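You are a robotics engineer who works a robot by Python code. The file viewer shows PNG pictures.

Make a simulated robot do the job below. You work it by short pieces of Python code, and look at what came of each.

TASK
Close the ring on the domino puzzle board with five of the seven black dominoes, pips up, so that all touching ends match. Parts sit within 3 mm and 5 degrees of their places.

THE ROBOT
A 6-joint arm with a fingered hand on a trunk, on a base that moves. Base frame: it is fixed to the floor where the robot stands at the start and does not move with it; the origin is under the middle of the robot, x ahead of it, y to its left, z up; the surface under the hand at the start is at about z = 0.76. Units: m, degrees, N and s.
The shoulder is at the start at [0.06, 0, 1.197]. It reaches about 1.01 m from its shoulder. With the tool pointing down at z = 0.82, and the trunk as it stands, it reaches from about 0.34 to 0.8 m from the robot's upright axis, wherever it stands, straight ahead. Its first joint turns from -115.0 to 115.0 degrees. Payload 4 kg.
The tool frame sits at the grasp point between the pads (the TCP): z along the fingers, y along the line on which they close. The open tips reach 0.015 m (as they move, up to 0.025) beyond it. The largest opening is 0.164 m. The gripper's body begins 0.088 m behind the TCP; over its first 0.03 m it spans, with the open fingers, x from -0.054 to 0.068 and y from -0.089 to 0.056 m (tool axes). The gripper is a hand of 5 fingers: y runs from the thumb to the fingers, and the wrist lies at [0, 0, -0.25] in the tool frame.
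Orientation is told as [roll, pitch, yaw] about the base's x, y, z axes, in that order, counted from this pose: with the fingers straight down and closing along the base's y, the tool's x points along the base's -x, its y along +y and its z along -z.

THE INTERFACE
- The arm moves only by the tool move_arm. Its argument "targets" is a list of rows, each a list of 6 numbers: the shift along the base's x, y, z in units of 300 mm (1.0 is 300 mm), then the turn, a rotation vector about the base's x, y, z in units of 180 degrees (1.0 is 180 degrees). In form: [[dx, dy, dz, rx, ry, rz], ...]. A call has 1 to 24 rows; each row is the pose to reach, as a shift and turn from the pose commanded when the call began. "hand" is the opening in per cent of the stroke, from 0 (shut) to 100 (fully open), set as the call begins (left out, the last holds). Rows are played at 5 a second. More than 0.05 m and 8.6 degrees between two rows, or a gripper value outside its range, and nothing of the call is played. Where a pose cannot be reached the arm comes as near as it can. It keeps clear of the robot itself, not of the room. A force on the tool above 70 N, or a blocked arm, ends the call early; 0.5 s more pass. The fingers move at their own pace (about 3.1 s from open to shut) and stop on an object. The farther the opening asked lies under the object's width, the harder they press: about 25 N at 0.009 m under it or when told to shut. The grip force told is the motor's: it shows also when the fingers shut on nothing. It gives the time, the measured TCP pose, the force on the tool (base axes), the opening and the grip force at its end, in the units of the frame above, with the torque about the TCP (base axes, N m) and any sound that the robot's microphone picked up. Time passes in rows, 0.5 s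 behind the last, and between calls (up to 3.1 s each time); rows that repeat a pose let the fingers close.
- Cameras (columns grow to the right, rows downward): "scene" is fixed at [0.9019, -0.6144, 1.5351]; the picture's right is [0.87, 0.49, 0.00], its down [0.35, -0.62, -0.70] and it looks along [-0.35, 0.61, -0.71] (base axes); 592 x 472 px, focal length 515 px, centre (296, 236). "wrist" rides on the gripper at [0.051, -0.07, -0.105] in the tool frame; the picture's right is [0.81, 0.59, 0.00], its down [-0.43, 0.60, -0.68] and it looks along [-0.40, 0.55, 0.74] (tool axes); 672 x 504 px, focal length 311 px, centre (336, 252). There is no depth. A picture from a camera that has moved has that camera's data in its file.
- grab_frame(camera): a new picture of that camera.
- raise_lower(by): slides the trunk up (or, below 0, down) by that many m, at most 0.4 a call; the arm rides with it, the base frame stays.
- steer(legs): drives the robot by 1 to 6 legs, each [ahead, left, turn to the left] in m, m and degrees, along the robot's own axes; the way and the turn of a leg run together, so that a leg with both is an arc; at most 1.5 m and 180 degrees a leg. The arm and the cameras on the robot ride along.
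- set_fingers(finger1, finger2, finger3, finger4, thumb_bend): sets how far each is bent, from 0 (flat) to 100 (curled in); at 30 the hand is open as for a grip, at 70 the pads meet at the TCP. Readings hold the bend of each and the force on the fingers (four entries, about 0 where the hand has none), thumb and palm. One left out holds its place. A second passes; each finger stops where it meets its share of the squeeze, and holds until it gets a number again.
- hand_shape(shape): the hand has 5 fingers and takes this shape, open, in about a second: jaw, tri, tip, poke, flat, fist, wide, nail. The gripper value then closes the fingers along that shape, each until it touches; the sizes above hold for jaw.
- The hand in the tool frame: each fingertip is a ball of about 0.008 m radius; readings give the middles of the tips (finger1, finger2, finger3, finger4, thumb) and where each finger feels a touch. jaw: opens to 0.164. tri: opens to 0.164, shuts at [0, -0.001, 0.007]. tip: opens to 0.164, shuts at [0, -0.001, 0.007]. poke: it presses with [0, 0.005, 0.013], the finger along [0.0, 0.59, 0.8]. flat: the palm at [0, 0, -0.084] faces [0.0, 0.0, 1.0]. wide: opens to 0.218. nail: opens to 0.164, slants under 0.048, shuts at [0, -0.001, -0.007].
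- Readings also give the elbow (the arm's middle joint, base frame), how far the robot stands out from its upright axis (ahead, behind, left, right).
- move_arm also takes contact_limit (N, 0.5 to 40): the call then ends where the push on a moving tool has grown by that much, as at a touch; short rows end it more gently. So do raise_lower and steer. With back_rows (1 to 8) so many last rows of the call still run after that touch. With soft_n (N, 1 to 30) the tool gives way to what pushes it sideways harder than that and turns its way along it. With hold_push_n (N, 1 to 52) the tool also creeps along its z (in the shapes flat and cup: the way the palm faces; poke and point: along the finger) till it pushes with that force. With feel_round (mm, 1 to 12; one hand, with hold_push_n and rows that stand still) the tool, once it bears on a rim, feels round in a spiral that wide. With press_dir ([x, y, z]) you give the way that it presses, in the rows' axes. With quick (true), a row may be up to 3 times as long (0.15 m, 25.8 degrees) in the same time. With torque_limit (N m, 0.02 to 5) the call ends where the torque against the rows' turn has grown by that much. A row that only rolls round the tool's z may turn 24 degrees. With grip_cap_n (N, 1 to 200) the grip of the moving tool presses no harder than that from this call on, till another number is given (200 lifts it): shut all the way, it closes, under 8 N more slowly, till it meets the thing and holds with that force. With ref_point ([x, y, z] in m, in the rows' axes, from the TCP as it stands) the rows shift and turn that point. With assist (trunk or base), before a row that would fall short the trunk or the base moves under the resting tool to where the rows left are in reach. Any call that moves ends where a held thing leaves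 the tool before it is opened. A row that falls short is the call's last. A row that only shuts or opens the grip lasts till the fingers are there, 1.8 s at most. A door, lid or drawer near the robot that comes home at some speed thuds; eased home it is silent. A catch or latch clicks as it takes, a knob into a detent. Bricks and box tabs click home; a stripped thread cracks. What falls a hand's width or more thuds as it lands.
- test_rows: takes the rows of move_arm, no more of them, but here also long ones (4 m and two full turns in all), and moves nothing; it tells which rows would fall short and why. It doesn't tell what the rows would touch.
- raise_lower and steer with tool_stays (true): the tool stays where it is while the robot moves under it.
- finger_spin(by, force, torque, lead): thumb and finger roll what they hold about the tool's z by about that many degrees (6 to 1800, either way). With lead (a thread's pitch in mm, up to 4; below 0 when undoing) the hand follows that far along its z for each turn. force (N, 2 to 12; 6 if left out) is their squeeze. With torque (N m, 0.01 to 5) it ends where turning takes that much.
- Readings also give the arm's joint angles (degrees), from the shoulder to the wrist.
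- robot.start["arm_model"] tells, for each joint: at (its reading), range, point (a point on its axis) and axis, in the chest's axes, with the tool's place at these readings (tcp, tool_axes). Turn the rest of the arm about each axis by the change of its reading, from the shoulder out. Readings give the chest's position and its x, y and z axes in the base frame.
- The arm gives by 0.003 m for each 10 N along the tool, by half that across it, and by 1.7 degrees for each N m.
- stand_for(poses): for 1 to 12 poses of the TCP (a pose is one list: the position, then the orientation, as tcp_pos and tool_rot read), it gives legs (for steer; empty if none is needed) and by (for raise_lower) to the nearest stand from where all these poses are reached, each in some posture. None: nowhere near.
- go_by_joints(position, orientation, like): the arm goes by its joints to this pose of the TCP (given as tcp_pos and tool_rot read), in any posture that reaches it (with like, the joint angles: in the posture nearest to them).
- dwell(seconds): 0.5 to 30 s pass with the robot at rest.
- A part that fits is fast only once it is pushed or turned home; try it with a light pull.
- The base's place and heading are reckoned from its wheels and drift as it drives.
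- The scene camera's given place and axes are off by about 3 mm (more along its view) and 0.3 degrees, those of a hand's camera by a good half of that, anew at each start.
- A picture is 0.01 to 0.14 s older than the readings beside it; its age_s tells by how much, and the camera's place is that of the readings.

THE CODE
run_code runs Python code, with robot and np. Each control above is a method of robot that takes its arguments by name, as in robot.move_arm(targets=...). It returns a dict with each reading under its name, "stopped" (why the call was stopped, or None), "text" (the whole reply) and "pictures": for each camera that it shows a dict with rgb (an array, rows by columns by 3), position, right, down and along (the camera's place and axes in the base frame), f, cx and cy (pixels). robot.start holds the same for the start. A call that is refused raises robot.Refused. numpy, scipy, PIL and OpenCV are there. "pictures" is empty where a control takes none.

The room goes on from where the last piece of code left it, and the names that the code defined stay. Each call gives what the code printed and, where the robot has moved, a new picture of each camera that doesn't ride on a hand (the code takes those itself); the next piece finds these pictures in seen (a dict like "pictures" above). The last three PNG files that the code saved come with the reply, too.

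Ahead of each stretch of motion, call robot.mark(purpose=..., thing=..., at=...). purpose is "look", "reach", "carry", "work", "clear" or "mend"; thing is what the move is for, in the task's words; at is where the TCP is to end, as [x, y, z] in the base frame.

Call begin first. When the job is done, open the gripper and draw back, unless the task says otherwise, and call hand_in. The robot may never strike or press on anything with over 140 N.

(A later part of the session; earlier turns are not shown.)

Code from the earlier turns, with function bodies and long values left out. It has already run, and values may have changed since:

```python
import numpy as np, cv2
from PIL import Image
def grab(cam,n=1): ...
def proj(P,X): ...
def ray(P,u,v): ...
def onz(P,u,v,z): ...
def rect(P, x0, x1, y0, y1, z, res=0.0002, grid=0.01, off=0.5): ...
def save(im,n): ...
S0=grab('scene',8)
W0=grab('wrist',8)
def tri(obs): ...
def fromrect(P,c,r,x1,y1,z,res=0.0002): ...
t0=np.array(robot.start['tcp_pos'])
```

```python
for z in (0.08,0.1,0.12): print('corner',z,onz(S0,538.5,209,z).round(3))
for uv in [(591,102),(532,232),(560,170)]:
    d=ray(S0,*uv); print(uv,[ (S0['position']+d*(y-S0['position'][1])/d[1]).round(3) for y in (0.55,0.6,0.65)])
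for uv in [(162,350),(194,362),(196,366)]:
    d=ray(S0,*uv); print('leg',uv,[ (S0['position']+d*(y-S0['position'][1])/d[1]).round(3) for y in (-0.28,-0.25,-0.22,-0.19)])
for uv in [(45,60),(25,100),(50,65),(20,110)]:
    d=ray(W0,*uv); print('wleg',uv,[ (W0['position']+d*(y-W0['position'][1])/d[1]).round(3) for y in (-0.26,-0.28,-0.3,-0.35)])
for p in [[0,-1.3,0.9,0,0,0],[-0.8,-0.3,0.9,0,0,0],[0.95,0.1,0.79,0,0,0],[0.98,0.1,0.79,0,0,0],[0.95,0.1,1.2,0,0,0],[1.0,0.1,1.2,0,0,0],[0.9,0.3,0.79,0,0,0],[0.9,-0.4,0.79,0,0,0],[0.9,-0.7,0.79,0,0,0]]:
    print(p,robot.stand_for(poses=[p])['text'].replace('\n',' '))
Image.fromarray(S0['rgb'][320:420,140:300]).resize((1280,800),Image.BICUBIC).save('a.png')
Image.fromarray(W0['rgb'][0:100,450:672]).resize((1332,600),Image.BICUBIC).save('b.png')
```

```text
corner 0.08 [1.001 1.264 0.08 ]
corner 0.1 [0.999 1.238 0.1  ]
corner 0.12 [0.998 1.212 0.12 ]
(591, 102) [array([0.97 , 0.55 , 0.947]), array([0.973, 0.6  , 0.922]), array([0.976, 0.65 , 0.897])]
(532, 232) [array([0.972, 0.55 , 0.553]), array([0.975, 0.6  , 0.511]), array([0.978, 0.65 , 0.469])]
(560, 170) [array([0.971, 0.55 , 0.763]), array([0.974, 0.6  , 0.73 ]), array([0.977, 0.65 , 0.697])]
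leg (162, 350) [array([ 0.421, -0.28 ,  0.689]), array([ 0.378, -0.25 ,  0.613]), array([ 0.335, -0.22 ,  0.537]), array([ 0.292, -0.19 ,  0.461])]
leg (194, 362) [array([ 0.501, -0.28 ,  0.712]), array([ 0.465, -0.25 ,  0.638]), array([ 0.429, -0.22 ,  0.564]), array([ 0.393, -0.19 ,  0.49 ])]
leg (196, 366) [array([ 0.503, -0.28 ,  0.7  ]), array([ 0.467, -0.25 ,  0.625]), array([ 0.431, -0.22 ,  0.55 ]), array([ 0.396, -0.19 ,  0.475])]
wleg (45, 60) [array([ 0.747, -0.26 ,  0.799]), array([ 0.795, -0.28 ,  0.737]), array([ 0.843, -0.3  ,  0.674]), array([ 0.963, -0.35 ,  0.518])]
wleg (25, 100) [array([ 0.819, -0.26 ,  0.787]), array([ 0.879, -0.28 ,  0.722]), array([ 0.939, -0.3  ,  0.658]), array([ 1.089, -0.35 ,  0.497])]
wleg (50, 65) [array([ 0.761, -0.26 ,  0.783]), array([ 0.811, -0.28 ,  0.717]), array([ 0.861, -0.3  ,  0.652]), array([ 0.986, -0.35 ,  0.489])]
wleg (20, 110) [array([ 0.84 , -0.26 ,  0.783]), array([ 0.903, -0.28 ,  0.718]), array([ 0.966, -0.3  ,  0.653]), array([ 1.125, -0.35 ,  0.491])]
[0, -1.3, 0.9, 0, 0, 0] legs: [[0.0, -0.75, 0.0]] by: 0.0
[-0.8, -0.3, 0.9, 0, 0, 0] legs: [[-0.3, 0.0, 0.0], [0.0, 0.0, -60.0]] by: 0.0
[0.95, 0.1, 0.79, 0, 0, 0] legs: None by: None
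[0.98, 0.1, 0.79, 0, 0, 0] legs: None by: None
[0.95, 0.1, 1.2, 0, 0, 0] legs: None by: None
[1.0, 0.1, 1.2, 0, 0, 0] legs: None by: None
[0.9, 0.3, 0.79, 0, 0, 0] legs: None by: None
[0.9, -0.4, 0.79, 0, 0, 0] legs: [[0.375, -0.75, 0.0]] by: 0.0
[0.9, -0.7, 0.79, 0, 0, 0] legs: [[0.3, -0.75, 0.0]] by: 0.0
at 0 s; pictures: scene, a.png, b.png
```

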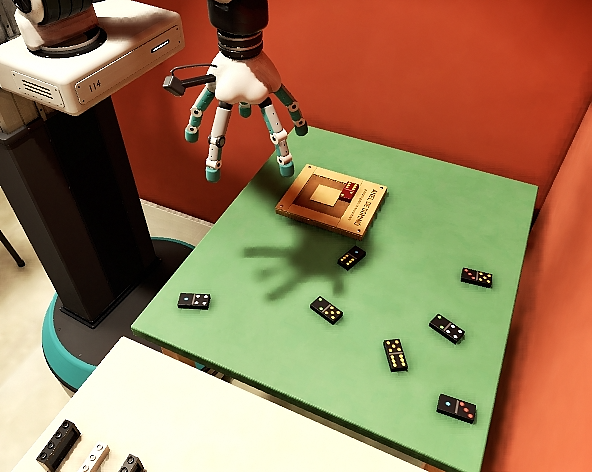

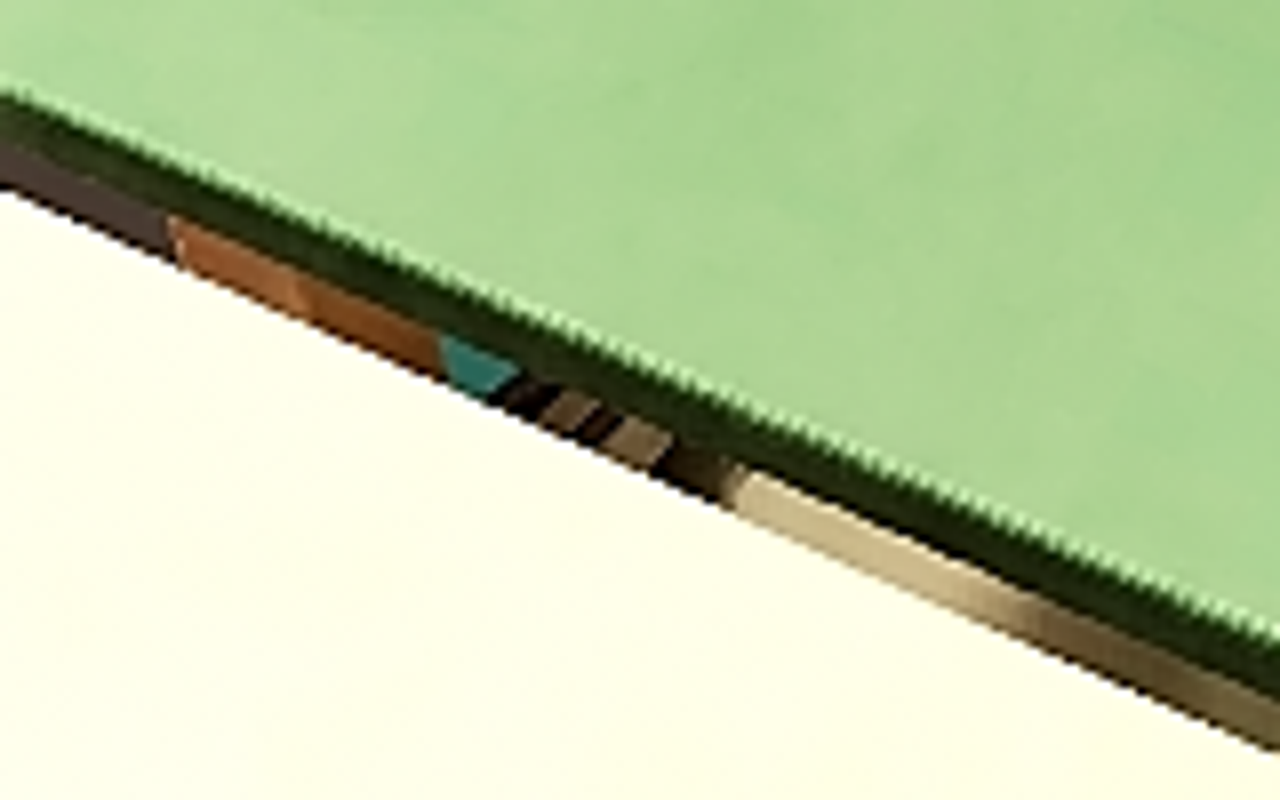

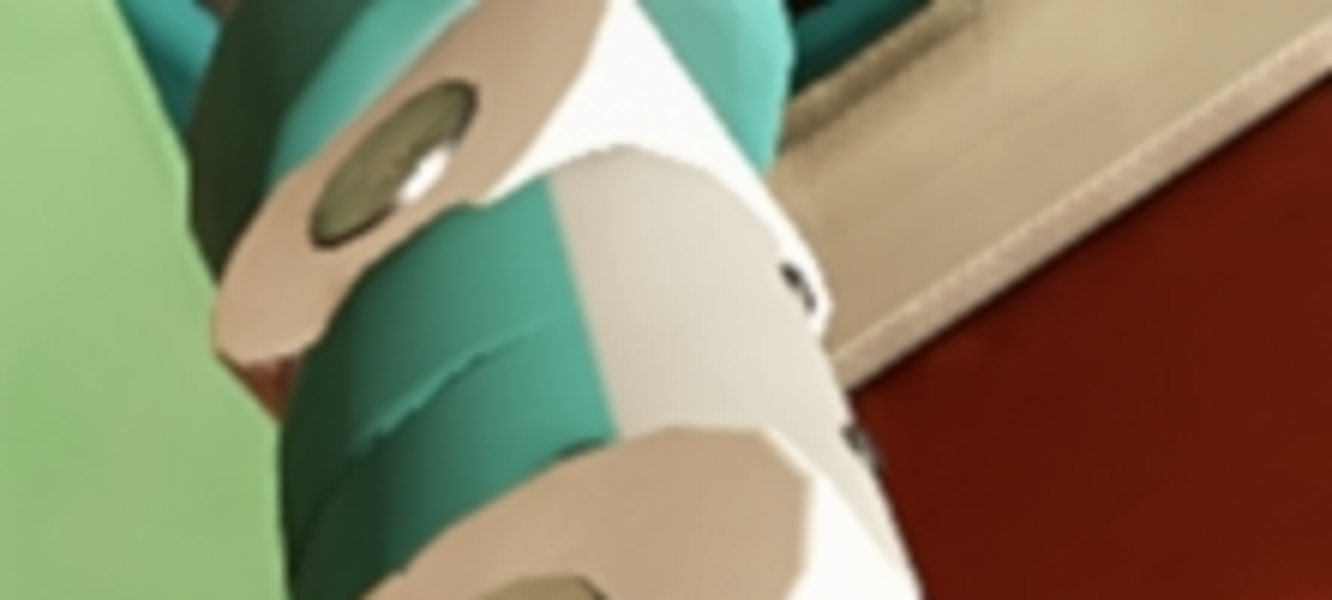

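```python
LOG=[]
def show(r,keys=('t','stopped','tcp_pos','tool_rot','ft_force','wrist_torque','gripper_width','gripper_force','bend','finger forces','fingertips','joint angles','robot x, y, heading','chest position')):
    global last
    last=r; LOG.append(r)
    for k in keys:
        if k in r: print(k,r[k])
    for k in r:
        if k not in robot.start and k not in keys: print('+',k,r[k])
robot.mark(purpose='reach',thing='black domino 2-4',at=[0.878,-0.025,0.78])
r=robot.hand_shape(shape='nail'); show(r)
W0b=grab('wrist',6)
r=robot.steer(legs=[[0.17,0.005,0]]); show(r); print(r['text'])
W1=grab('wrist',6); S1=grab('scene',6)
Image.fromarray(W0b['rgb']).resize((1344,1008),Image.BICUBIC).save('a.png')
Image.fromarray(W1['rgb']).resize((1344,1008),Image.BICUBIC).save('b.png')
Image.fromarray(S1['rgb']).resize((1184,944),Image.BICUBIC).save('c.png')
```

```text
t 0.9
stopped None
tcp_pos [0.5152, -0.0702, 1.0646]
tool_rot [-0.1, 0.1, 0.0]
ft_force [0.0, -0.6, 0.3]
wrist_torque [0.03, -0.02, -0.02]
gripper_width 0.1639
gripper_force 0.1
bend [0.0, 30.0, 30.0, 0.0, 24.0]
finger forces [0.1, 0.0, 0.1, 0.0, 0.1, 0.0]
fingertips [[0.1116, -0.0359, -0.0107], [0.0524, 0.0729, 0.0072], [-0.0525, 0.0729, 0.0065], [-0.1121, -0.0353, -0.0101], [0.0004, -0.0903, 0.0069]]
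joint angles [8.9, 12.8, 0.0, 115.0, -0.1, 52.3, -98.8]
robot x, y, heading [-0.0024, -0.0003, 0.0]
chest position [0.0009, 0.0008, 1.1969]
t 3.0
stopped None
tcp_pos [0.6821, -0.0625, 1.0644]
tool_rot [-0.1, 0.2, 0.1]
ft_force [0.0, -0.4, -0.4]
wrist_torque [0.03, 0.03, -0.01]
gripper_width 0.1638
gripper_force 0.1
bend [0.0, 30.0, 30.0, 0.0, 30.0]
finger forces [0.0, 0.0, 0.0, 0.0, 0.0, 0.0]
fingertips [[0.1133, -0.0374, -0.0115], [0.0524, 0.0729, 0.0072], [-0.0525, 0.0729, 0.0065], [-0.1133, -0.0371, -0.0114], [0.0004, -0.0903, 0.0069]]
joint angles [8.9, 12.8, 0.0, 115.0, -0.1, 52.3, -98.8]
robot x, y, heading [0.1684, 0.0034, 0.1]
chest position [0.1682, 0.0068, 1.1969]
t: 3.0
tcp_pos: [0.6821, -0.0625, 1.0644]
tool_rot: [-0.1, 0.2, 0.1]
ft_force: [0.0, -0.4, -0.4]
wrist_torque: [0.03, 0.03, -0.01]
gripper_width: 0.1638
gripper_force: 0.1
shape: nail
bend: [0.0, 30.0, 30.0, 0.0, 30.0]
finger forces: [0.0, 0.0, 0.0, 0.0, 0.0, 0.0]
fingertips: [[0.1133, -0.0374, -0.0115], [0.0524, 0.0729, 0.0072], [-0.0525, 0.0729, 0.0065], [-0.1133, -0.0371, -0.0114], [0.0004, -0.0903, 0.0069]]
joint angles: [8.9, 12.8, 0.0, 115.0, -0.1, 52.3, -98.8]
elbow: [0.3412, -0.0105, 1.533]
trunk travel left (down, up): [-0.725, 0.265]
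robot x, y, heading: [0.1684, 0.0034, 0.1]
stands out: [0.641, 0.334, 0.308, 0.308]
chest position: [0.1682, 0.0068, 1.1969]
chest axes: [[1.0, 0.0014, -0.0014], [-0.0014, 1.0, -0.0006], [0.0014, 0.0006, 1.0]]
at 3 s; pictures: scene, a.png, b.png, c.png
```

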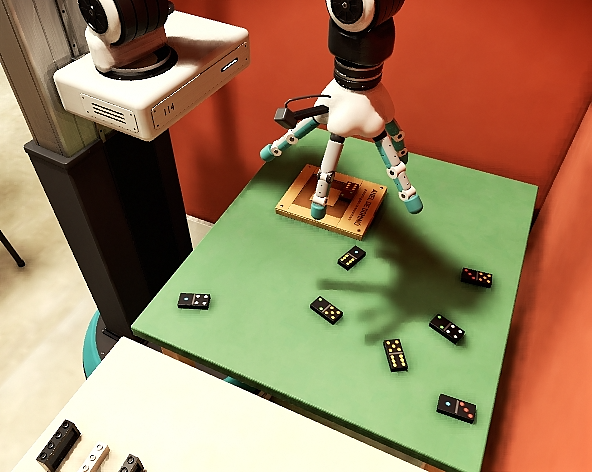

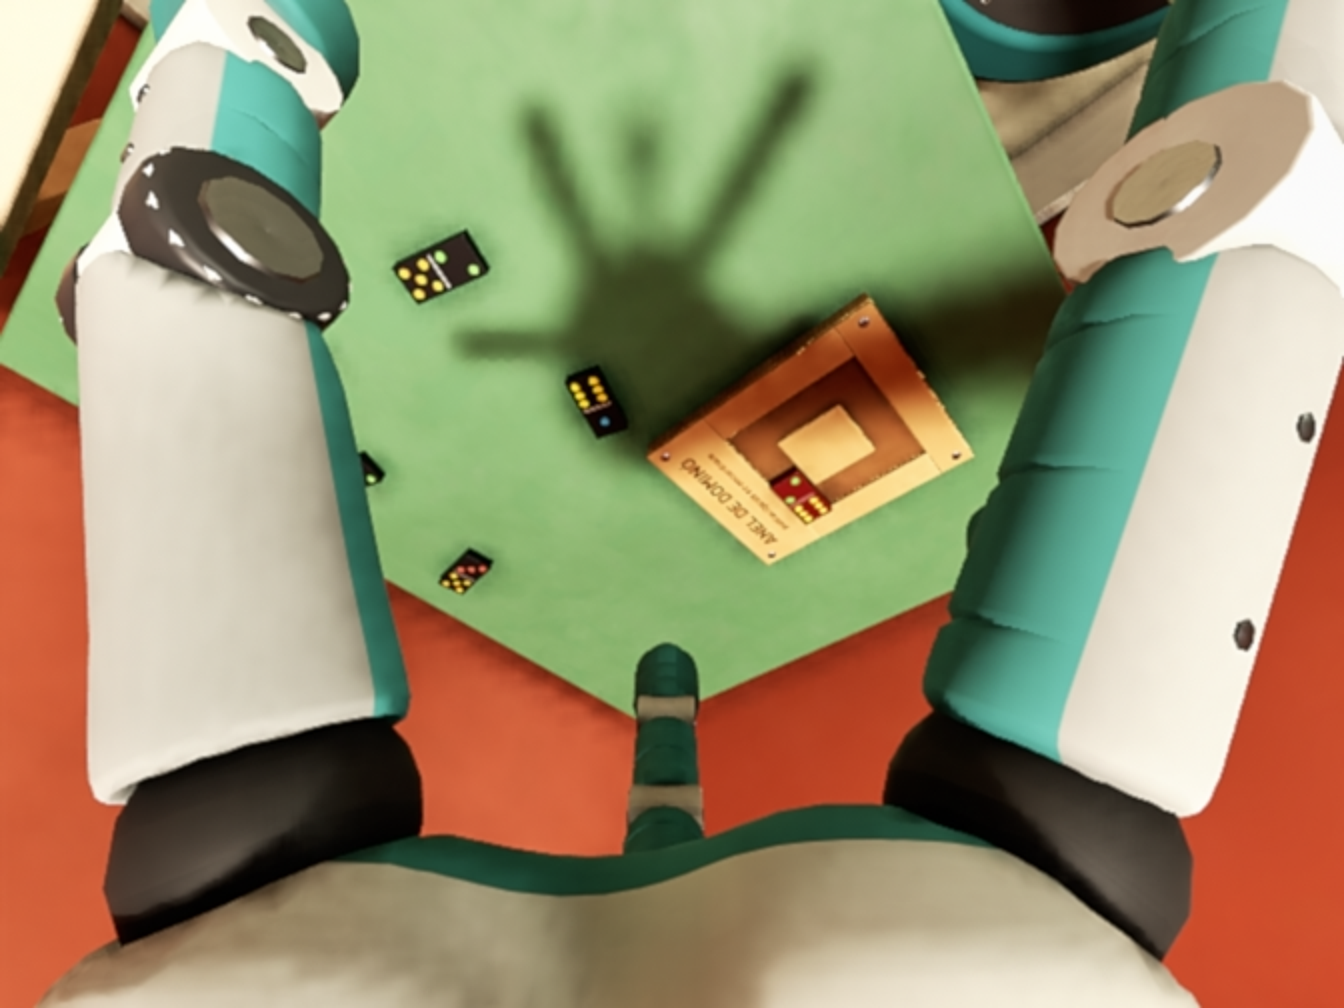

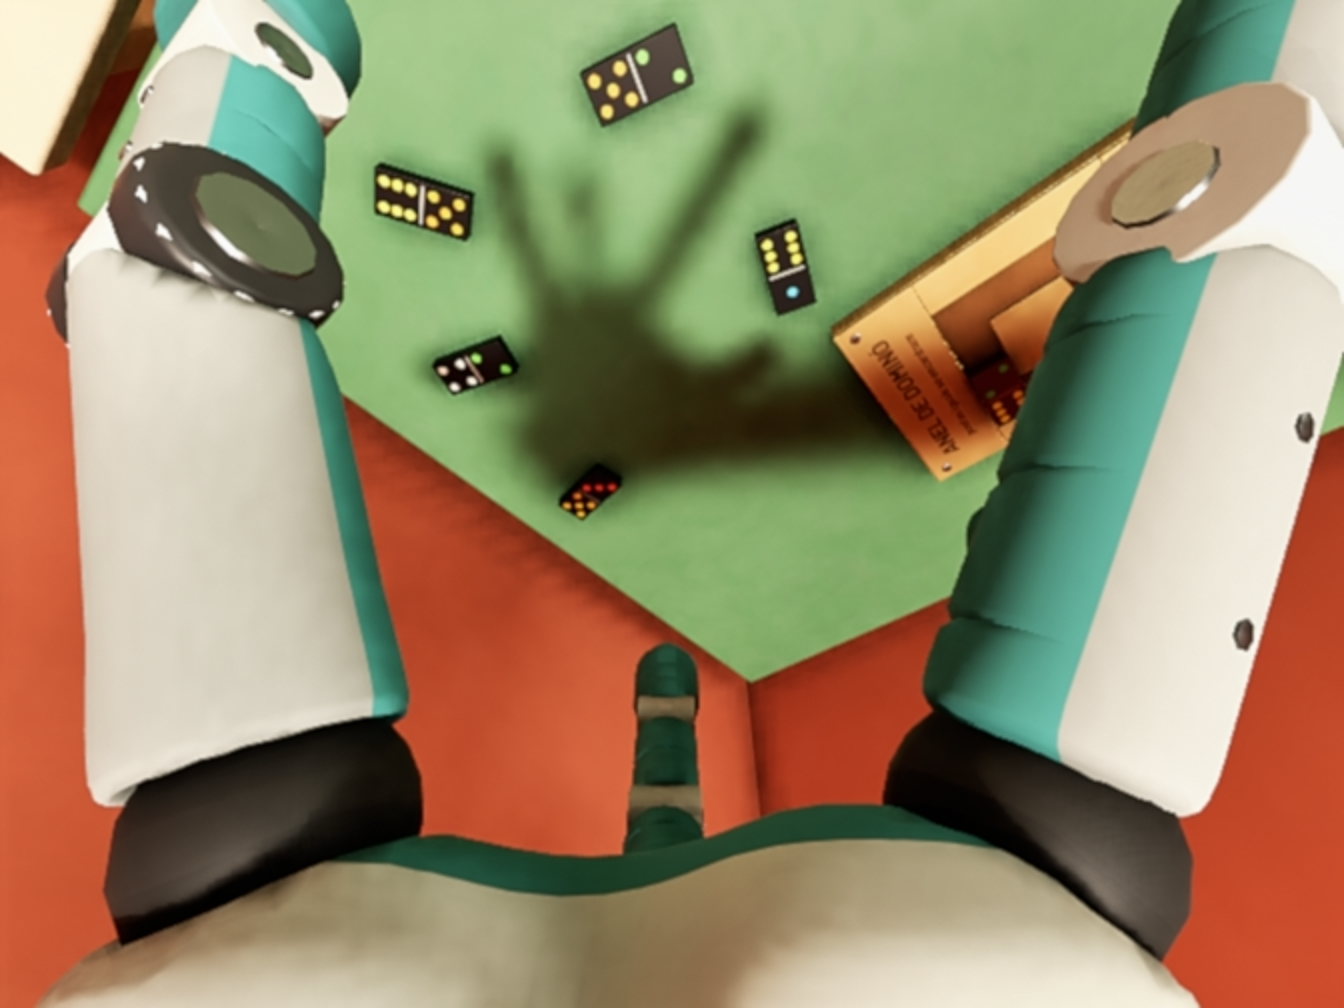

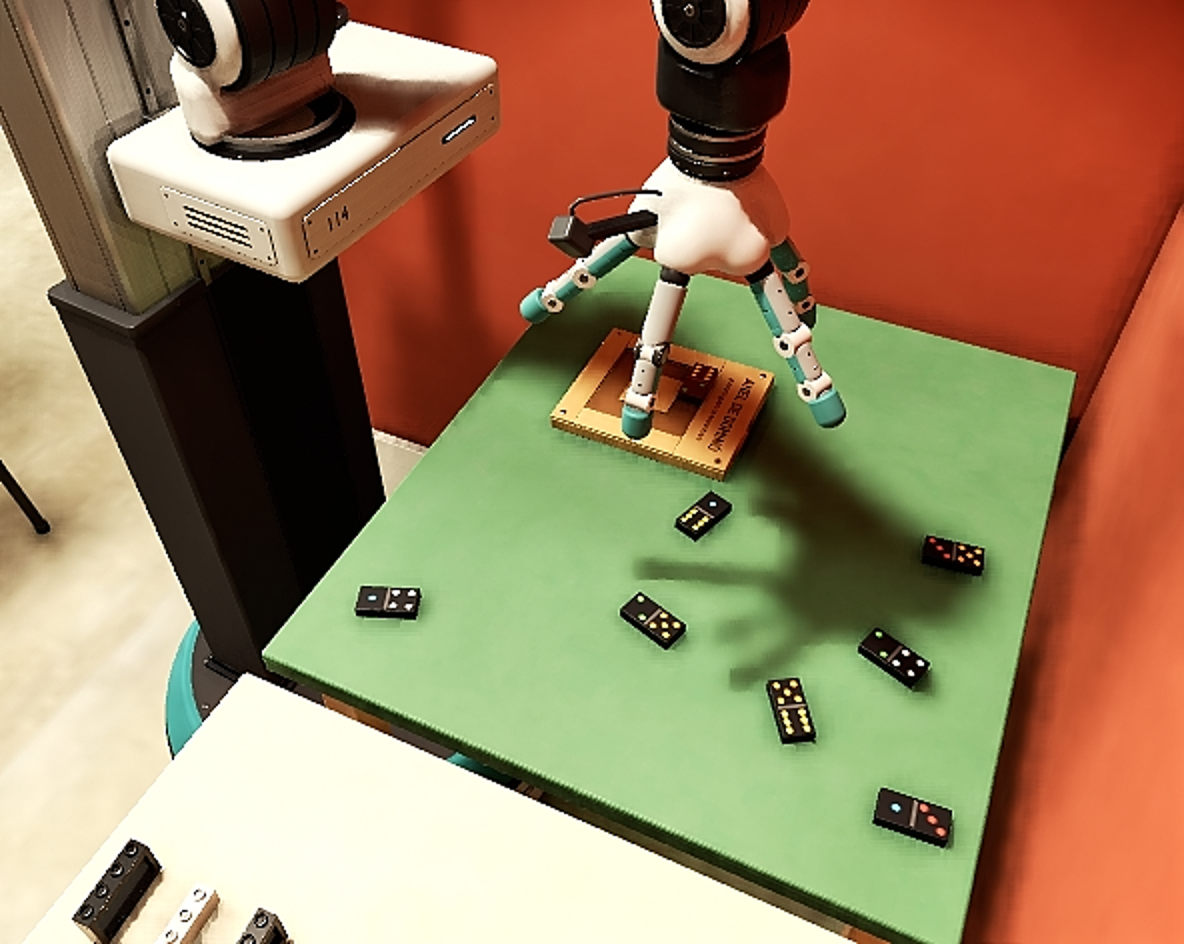

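```python
from scipy.optimize import least_squares
from scipy.spatial.transform import Rotation as Rot
from scipy import ndimage as ndi
# pip layout in domino frame: s along (first->second half), t to the left
def piplay(n,flip=1):
    c=[(0,0)]; d=[(-1,flip),(1,-flip)]; f=[(-1,-1),(-1,1),(1,-1),(1,1)]
    return {1:c,2:d,3:c+d,4:f,5:f+c,6:f+[(0,-1),(0,1)]}[n]
def pips(name,flip=(1,1)):
    out=[]
    for h,n,fl in zip((-1,1),name,flip):
        out+=[(h,a,b) for a,b in piplay(int(n),fl)]
    return np.array(out,float)
def pipxyz(name,pose,z,c=0.0138,a=0.0075,flip=(1,1)):
    p=pips(name,flip); s=p[:,0]*c+p[:,1]*a; t=p[:,2]*a
    th=np.radians(pose[2])
    return np.stack([pose[0]+s*np.cos(th)-t*np.sin(th),pose[1]+s*np.sin(th)+t*np.cos(th),np.full(len(s),z)],-1)
D0={'24':[0.8775,-0.026,-13],'41':[0.448,-0.198,206],'13':[0.937,-0.164,7],'35':[0.891,0.117,12],'56':[0.817,-0.121,-55],'25':[0.672,-0.096,-11],'61':[0.660,0.043,78]}
def sheet(P,poses,z,half=0.045,res=0.0003):
    ims=[]
    for n,p in poses.items():
        im=rect(P,p[0]-half,p[0]+half-1e-9,p[1]-half,p[1]+half-1e-9,z,res,grid=0)
        for X in pipxyz(n,p,z):
            cv2.circle(im,(int(round((p[1]+half-X[1])/res)),int(round((p[0]+half-X[0])/res))),2,(255,0,255),-1)
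        ims.append(im)
    return np.hstack(ims)
save(np.vstack([sheet(P,D0,0.775,res=0.0004) for P in (S0,W0,W1)]),'a.png')
```

```text
at 3 s; pictures: a.png
```

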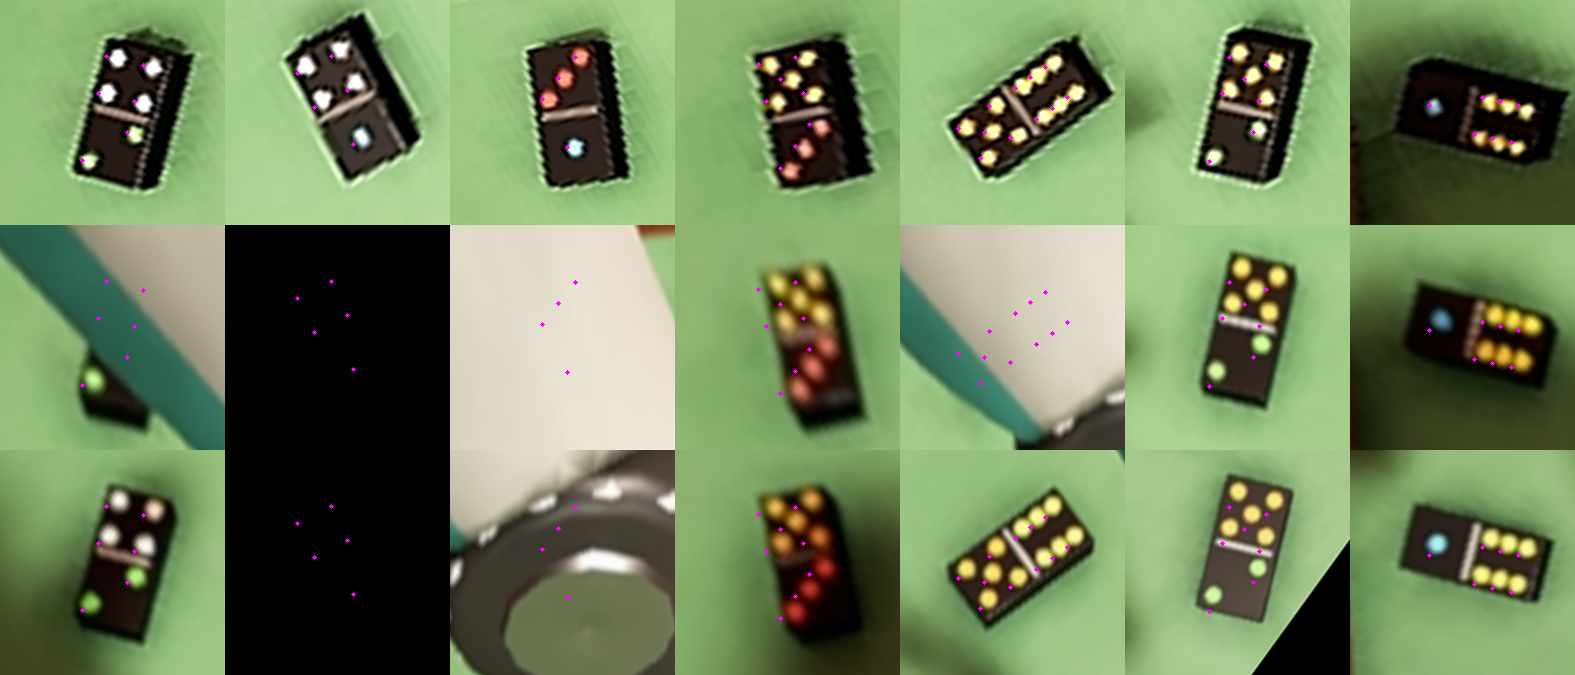

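```python
def patch(P,c,z,half=0.045,res=0.00025,ang=0):
    n=int(round(half/res)); g=np.arange(-n,n+1)*res
    T,Sg=np.meshgrid(-g,-g); th=np.radians(ang)
    X=c[0]+Sg*np.cos(th)-T*np.sin(th); Y=c[1]+Sg*np.sin(th)+T*np.cos(th)
    uv=proj(P,np.stack([X,Y,np.full_like(X,z)],-1)).astype(np.float32)-0.5
    return cv2.remap(P['rgb'],uv[...,0],uv[...,1],cv2.INTER_CUBIC),n
def findpips(P,name,pose,z,search=0.009,dth=6,c=0.0138,a=0.0075,chan=None,flip=(1,1)):
    res=0.00025
    im,n=patch(P,pose,z,res=res); g=im.astype(float).max(2) if chan is None else im[...,chan].astype(float)
    dog=ndi.gaussian_filter(g,0.0015/res)-ndi.gaussian_filter(g,0.003/res)
    best=(-1e9,)
    sh=np.arange(-search,search+1e-9,0.0005); DX,DY=np.meshgrid(sh,sh)
    for t in np.arange(-dth,dth+.1,1.):
        X=pipxyz(name,[0,0,pose[2]+t],z,c,a,flip)
        sc=sum(ndi.map_coordinates(np.minimum(dog,35),[n-(x[0]+DX)/res,n-(x[1]+DY)/res],order=1) for x in X)
        k=np.unravel_index(sc.argmax(),sc.shape)
        if sc[k]>best[0]: best=(sc[k],DX[k],DY[k],t)
    X=pipxyz(name,[best[1],best[2],pose[2]+best[3]],z,c,a,flip); out=[]; vis=im.copy(); q=[]
    R,C=np.mgrid[:2*n+1,:2*n+1]
    for x in X:
        r0,c0=n-x[0]/res,n-x[1]/res
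        for it in range(6):
            m=np.hypot(R-r0,C-c0)<0.0038/res
            lo,hi=np.percentile(g[m],8),np.percentile(g[m],90)
            wt=np.clip((g-(lo+0.35*(hi-lo)))/(0.4*(hi-lo)+1e-6),0,1)*m
            r0,c0=(wt*R).sum()/wt.sum(),(wt*C).sum()/wt.sum()
        out.append(proj(P,[pose[0]+(n-r0)*res,pose[1]+(n-c0)*res,z]))
        cv2.circle(vis,(int(round(c0)),int(round(r0))),2,(255,0,255),-1)
    return np.array(out),vis[::1,::1]
views={'S0':S0,'W0':W0,'W1':W1}
OBS=[]; V=[]
for vn,ns in [('S0',list(D0)),('W0',['35','25','61']),('W1',['24','35','56','25','61'])]:
    for n in ns:
        uv,vis=findpips(views[vn],n,D0[n],0.775); OBS.append((vn,n,uv)); V.append(cv2.resize(vis,(280,280)))
save(np.vstack([np.hstack(V[i:i+5]) for i in (0,5,10)]),'a.png')
def adj(P,dp,dr):
    Q=dict(P); R=Rot.from_rotvec(dr).as_matrix(); Q['position']=P['position']+dp
    for k in('right','down','along'): Q[k]=R@P[k]
    return Q
def camadj(P,dp,dr):  # correction given in camera axes
    B=np.stack([P['right'],P['down'],P['along']],1); return adj(P,B@dp,B@dr)
names=list(D0)
def cams(x):
    o={'S0':camadj(S0,x[0:3],x[3:6]),'W1':camadj(W1,x[6:9],x[9:12])}
    w=camadj(W0,x[6:9],x[9:12]); R=Rot.from_rotvec([0,0,x[14]]).as_matrix()
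    o['W0']=adj(w,R@w['position']-w['position']+[x[12],x[13],0],[0,0,x[14]]); return o
def resid(x,k1=False):
    C=cams(x); r=[]
    for vn,n,uv in OBS:
        i=18+3*names.index(n); r+=list(((proj(C[vn],pipxyz(n,x[i:i+3],x[15],x[16],x[17]))-uv)/0.2).ravel())
    r+=list(x[0:3]/0.005)+list(x[3:6]/0.005)+list(x[6:9]/0.0017)+list(x[9:12]/0.003)+list(x[12:15]/0.004)
    return np.array(r)
x0=np.r_[np.zeros(15),0.775,0.0138,0.0075,np.ravel([D0[n] for n in names])]
sol=least_squares(resid,x0,x_scale='jac',loss='soft_l1'); x=sol.x
np.set_printoptions(suppress=True,precision=4,linewidth=160)
sd=np.sqrt(np.diag(np.linalg.inv(sol.jac.T@sol.jac)))
print('rms',np.sqrt(np.mean(sol.fun**2))*0.2); print(x[:18]); print(sd[:18])
for i,n in enumerate(names): print(n,x[18+3*i:21+3*i],sd[18+3*i:21+3*i])
C=cams(x)
for vn,n,uv in OBS:
    i=18+3*names.index(n); e=proj(C[vn],pipxyz(n,x[i:i+3],x[15],x[16],x[17]))-uv; print(vn,n,e.mean(0).round(2),e.std(0).round(2))
```

```text
rms 0.06513290098263745
[ 0.0017  0.002   0.0007 -0.0017  0.0037  0.0002  0.0002  0.0001 -0.0002 -0.0009 -0.0008 -0.0019 -0.0009  0.0026 -0.002   0.7724  0.014   0.0075]
[0.0026 0.0025 0.0048 0.0017 0.0027 0.0022 0.0017 0.0016 0.0017 0.0015 0.0024 0.0025 0.0013 0.0007 0.0008 0.0038 0.0001 0.0001]
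24 [  0.8827  -0.029  -15.3173] [0.0025 0.0023 0.3999]
41 [  0.4566  -0.2007 205.7532] [0.0024 0.002  0.8279]
13 [ 0.9424 -0.1665  8.4223] [0.0028 0.002  0.7325]
35 [ 0.8965  0.1129 11.0932] [0.0026 0.0032 0.371 ]
56 [  0.8234  -0.124  -53.6205] [0.0021 0.002  0.2644]
25 [  0.679   -0.0982 -13.6807] [0.0017 0.002  0.2556]
61 [ 0.6648  0.0409 75.183 ] [0.0018 0.0026 0.3596]
S0 24 [-0.01 -0.  ] [0.1  0.05]
S0 41 [-0. -0.] [0.08 0.06]
S0 13 [-0.  0.] [0.04 0.03]
S0 35 [0.01 0.01] [0.05 0.06]
S0 56 [-0.01 -0.  ] [0.04 0.06]
S0 25 [0.02 0.02] [0.04 0.04]
S0 61 [-0.02 -0.02] [0.09 0.06]
W0 35 [ 0. -0.] [0.1  0.12]
W0 25 [-0.02 -0.04] [0.04 0.05]
W0 61 [0.02 0.05] [0.05 0.04]
W1 24 [-0.  0.] [0.06 0.06]
W1 35 [ 0.01 -0.  ] [0.04 0.09]
W1 56 [-0.01  0.01] [0.03 0.03]
W1 25 [0.03 0.02] [0.03 0.03]
W1 61 [-0.03 -0.05] [0.06 0.08]
at 3 s; pictures: a.png
```

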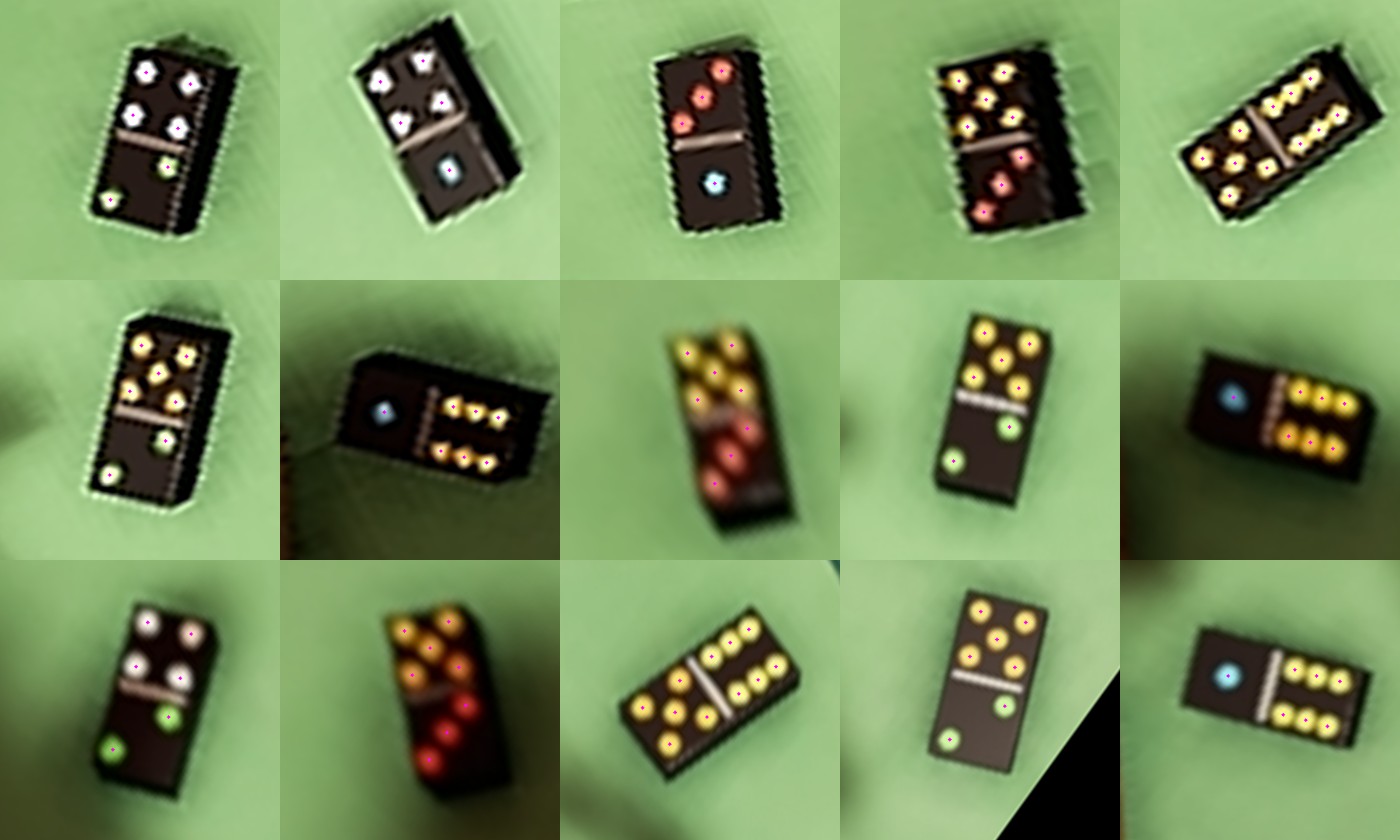

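```python
D={n:x[18+3*i:21+3*i].copy() for i,n in enumerate(names)}
for nm,a,b in [('screw1',(543,95),(567,48)),('screw2',(611,996),(636,937)),('isl1',(340,493),(364,447)),('isl2',(358,778),(386,723)),('isl3',(70,808),(103,749)),('pip red',(108,494),(148,411)),('pip red2',(29,424),(65,342)),('corner bottom',(742,980),(733,985))]:
    print(nm,tri([(C['S0'],fromrect(S0,*a,0.66,0.22,0.775)),(C['W0'],fromrect(W0,*b,0.66,0.22,0.775))]))
cmd=dict(p=np.array(last['tcp_pos']),R=Rot.from_euler('xyz',last['tool_rot'],degrees=True))
def rowto(p,yaw,base=None):
    b=base or cmd
    return list((np.array(p)-b['p'])/0.3)+list((Rot.from_euler('z',yaw,degrees=True)*b['R'].inv()).as_rotvec()/np.pi)
for p,yaw in [([0.8827,-0.029,0.768],-15),([0.9424,-0.1665,0.768],8),([0.9424,-0.1665,0.8],8),([0.8965,0.113,0.768],11),([0.4566,-0.2,0.768],26),([0.4566,-0.2,0.83],26),([0.495,0.145,0.79],95),([0.495,0.145,0.84],95),([0.495,0.145,0.84],-85),([0.495,0.145,0.87],-85)]:
    print(p,yaw,robot.test_rows(targets=[rowto(p,yaw)])['text'].split('\n')[0])
save(np.hstack([rect(C['S0'],0.44,0.68,0.06,0.28,0.782,res=0.0003),rect(C['W0'],0.44,0.68,0.06,0.28,0.782,res=0.0003)]),'a.png')
```

```text
screw1 (array([0.6491, 0.1065, 0.7779]), [array([-0.03, -0.  ]), array([0.  , 0.07])])
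screw2 (array([0.4721, 0.0908, 0.7807]), [array([ 0.08, -0.1 ]), array([-0.01, -0.15])])
isl1 (array([0.57  , 0.1474, 0.7772]), [array([-0.04,  0.02]), array([0.01, 0.11])])
isl2 (array([0.5147, 0.1413, 0.7796]), [array([-0.06,  0.03]), array([0.01, 0.15])])
isl3 (array([0.5095, 0.1967, 0.7807]), [array([-0.12,  0.14]), array([0.06, 0.32])])
pip red (array([0.5743, 0.1823, 0.7872]), [array([-0.11,  0.14]), array([0.06, 0.28])])
pip red2 (array([0.5879, 0.1986, 0.7867]), [array([-0.06,  0.07]), array([0.03, 0.16])])
corner bottom (array([0.4628, 0.0838, 0.7591]), [array([-0.06,  0.02]), array([-0.01,  0.17])])
[0.8827, -0.029, 0.768] -15 every row is in reach
[0.9424, -0.1665, 0.768] 8 every row is in reach
[0.9424, -0.1665, 0.8] 8 every row is in reach
[0.8965, 0.113, 0.768] 11 every row is in reach
[0.4566, -0.2, 0.768] 26 every row is in reach
[0.4566, -0.2, 0.83] 26 every row is in reach
[0.495, 0.145, 0.79] 95 every row is in reach
[0.495, 0.145, 0.84] 95 every row is in reach
[0.495, 0.145, 0.84] -85 every row is in reach
[0.495, 0.145, 0.87] -85 every row is in reach
at 3 s; pictures: scene, a.png
```

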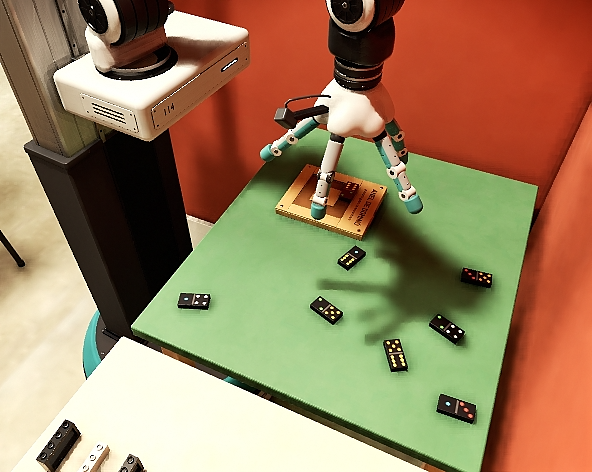

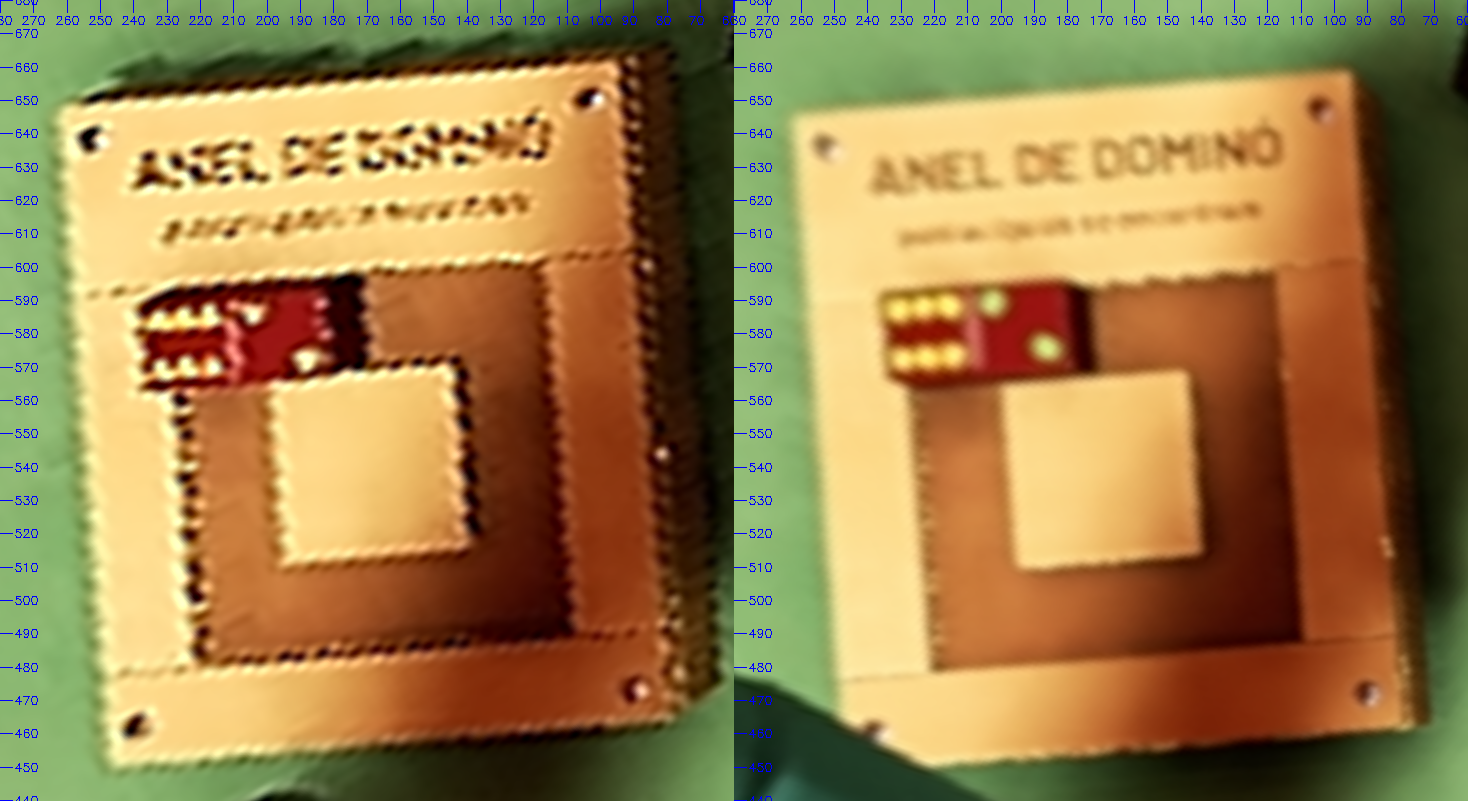

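```python
def cur():
    return dict(p=np.array(last['tcp_pos']),R=Rot.from_euler('xyz',last['tool_rot'],degrees=True))
def path_rows(wps,yaw1,base=None,vmax=0.04,wmax=7.0,nmin=3,yaw0=None,turn=(0,1),tilt=None):
    """smooth path from the present pose through wps (corner-rounded), yaw blended (unwrapped yaw0->yaw1)"""
    b=base or cur(); pts=np.array([b['p']]+[np.array(w,float) for w in wps])
    for _ in range(3):
        if len(pts)>2:
            q=[pts[0]]
            for i in range(len(pts)-1):
                a,c=pts[i],pts[i+1]; L=np.linalg.norm(c-a); f=min(0.25,0.02/max(L,1e-6))
                if i>0: q.append(a+(c-a)*f)
                if i<len(pts)-2: q.append(c-(c-a)*f)
            pts=np.array(q+[pts[-1]])
    s=np.r_[0,np.cumsum(np.linalg.norm(np.diff(pts,axis=0),axis=1))]; L=s[-1]
    e=b['R'].as_euler('xyz',degrees=True)
    y0=e[2] if yaw0 is None else e[2]+360*round((yaw0-e[2])/360)
    for n in range(nmin,200):
        t=np.arange(1,n+1)/n
        k=min(0.5,2.5/n); prof=np.where(t<k,t*t/(2*k),np.where(t>1-k,1-k-(1-t)**2/(2*k),t-k/2))/(1-k)
        P=np.stack([np.interp(prof*L,s,pts[:,i]) for i in range(3)],1)
        w=np.clip((prof-turn[0])/(turn[1]-turn[0]),0,1); Y=y0+(yaw1-y0)*w
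        if np.linalg.norm(np.diff(np.vstack([b['p'],P]),axis=0),axis=1).max()<=vmax and np.abs(np.diff(np.r_[y0,Y])).max()<=wmax: break
    rows=[]; tl=np.zeros(2) if tilt is None else np.array(tilt)
    for p,y,f in zip(P,Y,prof):
        R=Rot.from_euler('xyz',[e[0]*(1-f)+tl[0]*f,e[1]*(1-f)+tl[1]*f,y],degrees=True)
        rows.append([float(v) for v in list((p-b['p'])/0.3)+list((R*b['R'].inv()).as_rotvec()/np.pi)])
    return rows
def go(wps,yaw,hand=None,kw={},**k):
    rows=path_rows(wps,yaw,**k); print('rows',len(rows)); assert len(rows)<=24
    t=robot.test_rows(targets=rows)['text']; assert t.startswith('every row'),t
    a=dict(kw); 
    if hand is not None: a['hand']=hand
    r=robot.move_arm(targets=rows,**a); show(r); return r
def big(P,n,box=None,s=2):
    im=P['rgb'] if box is None else P['rgb'][box[1]:box[3],box[0]:box[2]]
    save(cv2.resize(im,None,fx=s,fy=s,interpolation=cv2.INTER_CUBIC),n)
robot.mark(purpose='reach',thing='black domino 2-4',at=[0.8827,-0.029,0.768])
r=go([[0.8827,-0.029,0.815]],-15.3,hand=25,vmax=0.032)
W2=grab('wrist',6); S2=grab('scene',4); big(W2,'a.png'); big(S2,'b.png',(330,170,560,400),5)
```

```text
rows 13
t 6.5
stopped None
tcp_pos [0.8831, -0.0289, 0.8155]
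tool_rot [-0.1, 0.1, -15.2]
ft_force [0.3, 0.0, -0.2]
wrist_torque [-0.01, -0.02, 0.02]
gripper_width 0.0401
gripper_force 0.1
bend [0.0, 65.0, 65.0, 0.0, 54.0]
finger forces [0.0, 0.0, 0.0, 0.0, 0.0, 0.0]
fingertips [[0.1133, -0.0374, -0.0115], [0.0163, 0.0226, -0.0078], [-0.0155, 0.0231, -0.0069], [-0.1115, -0.0363, -0.0098], [0.0005, -0.0288, -0.0075]]
joint angles [3.3, 64.0, 0.0, 69.3, 0.0, 46.7, -78.0]
robot x, y, heading [0.1684, 0.0034, 0.1]
chest position [0.1693, 0.0079, 1.1969]
+ joints allow a turn about the tool's z of [250.0, -90.0]
at 7 s; pictures: scene, a.png, b.png
```

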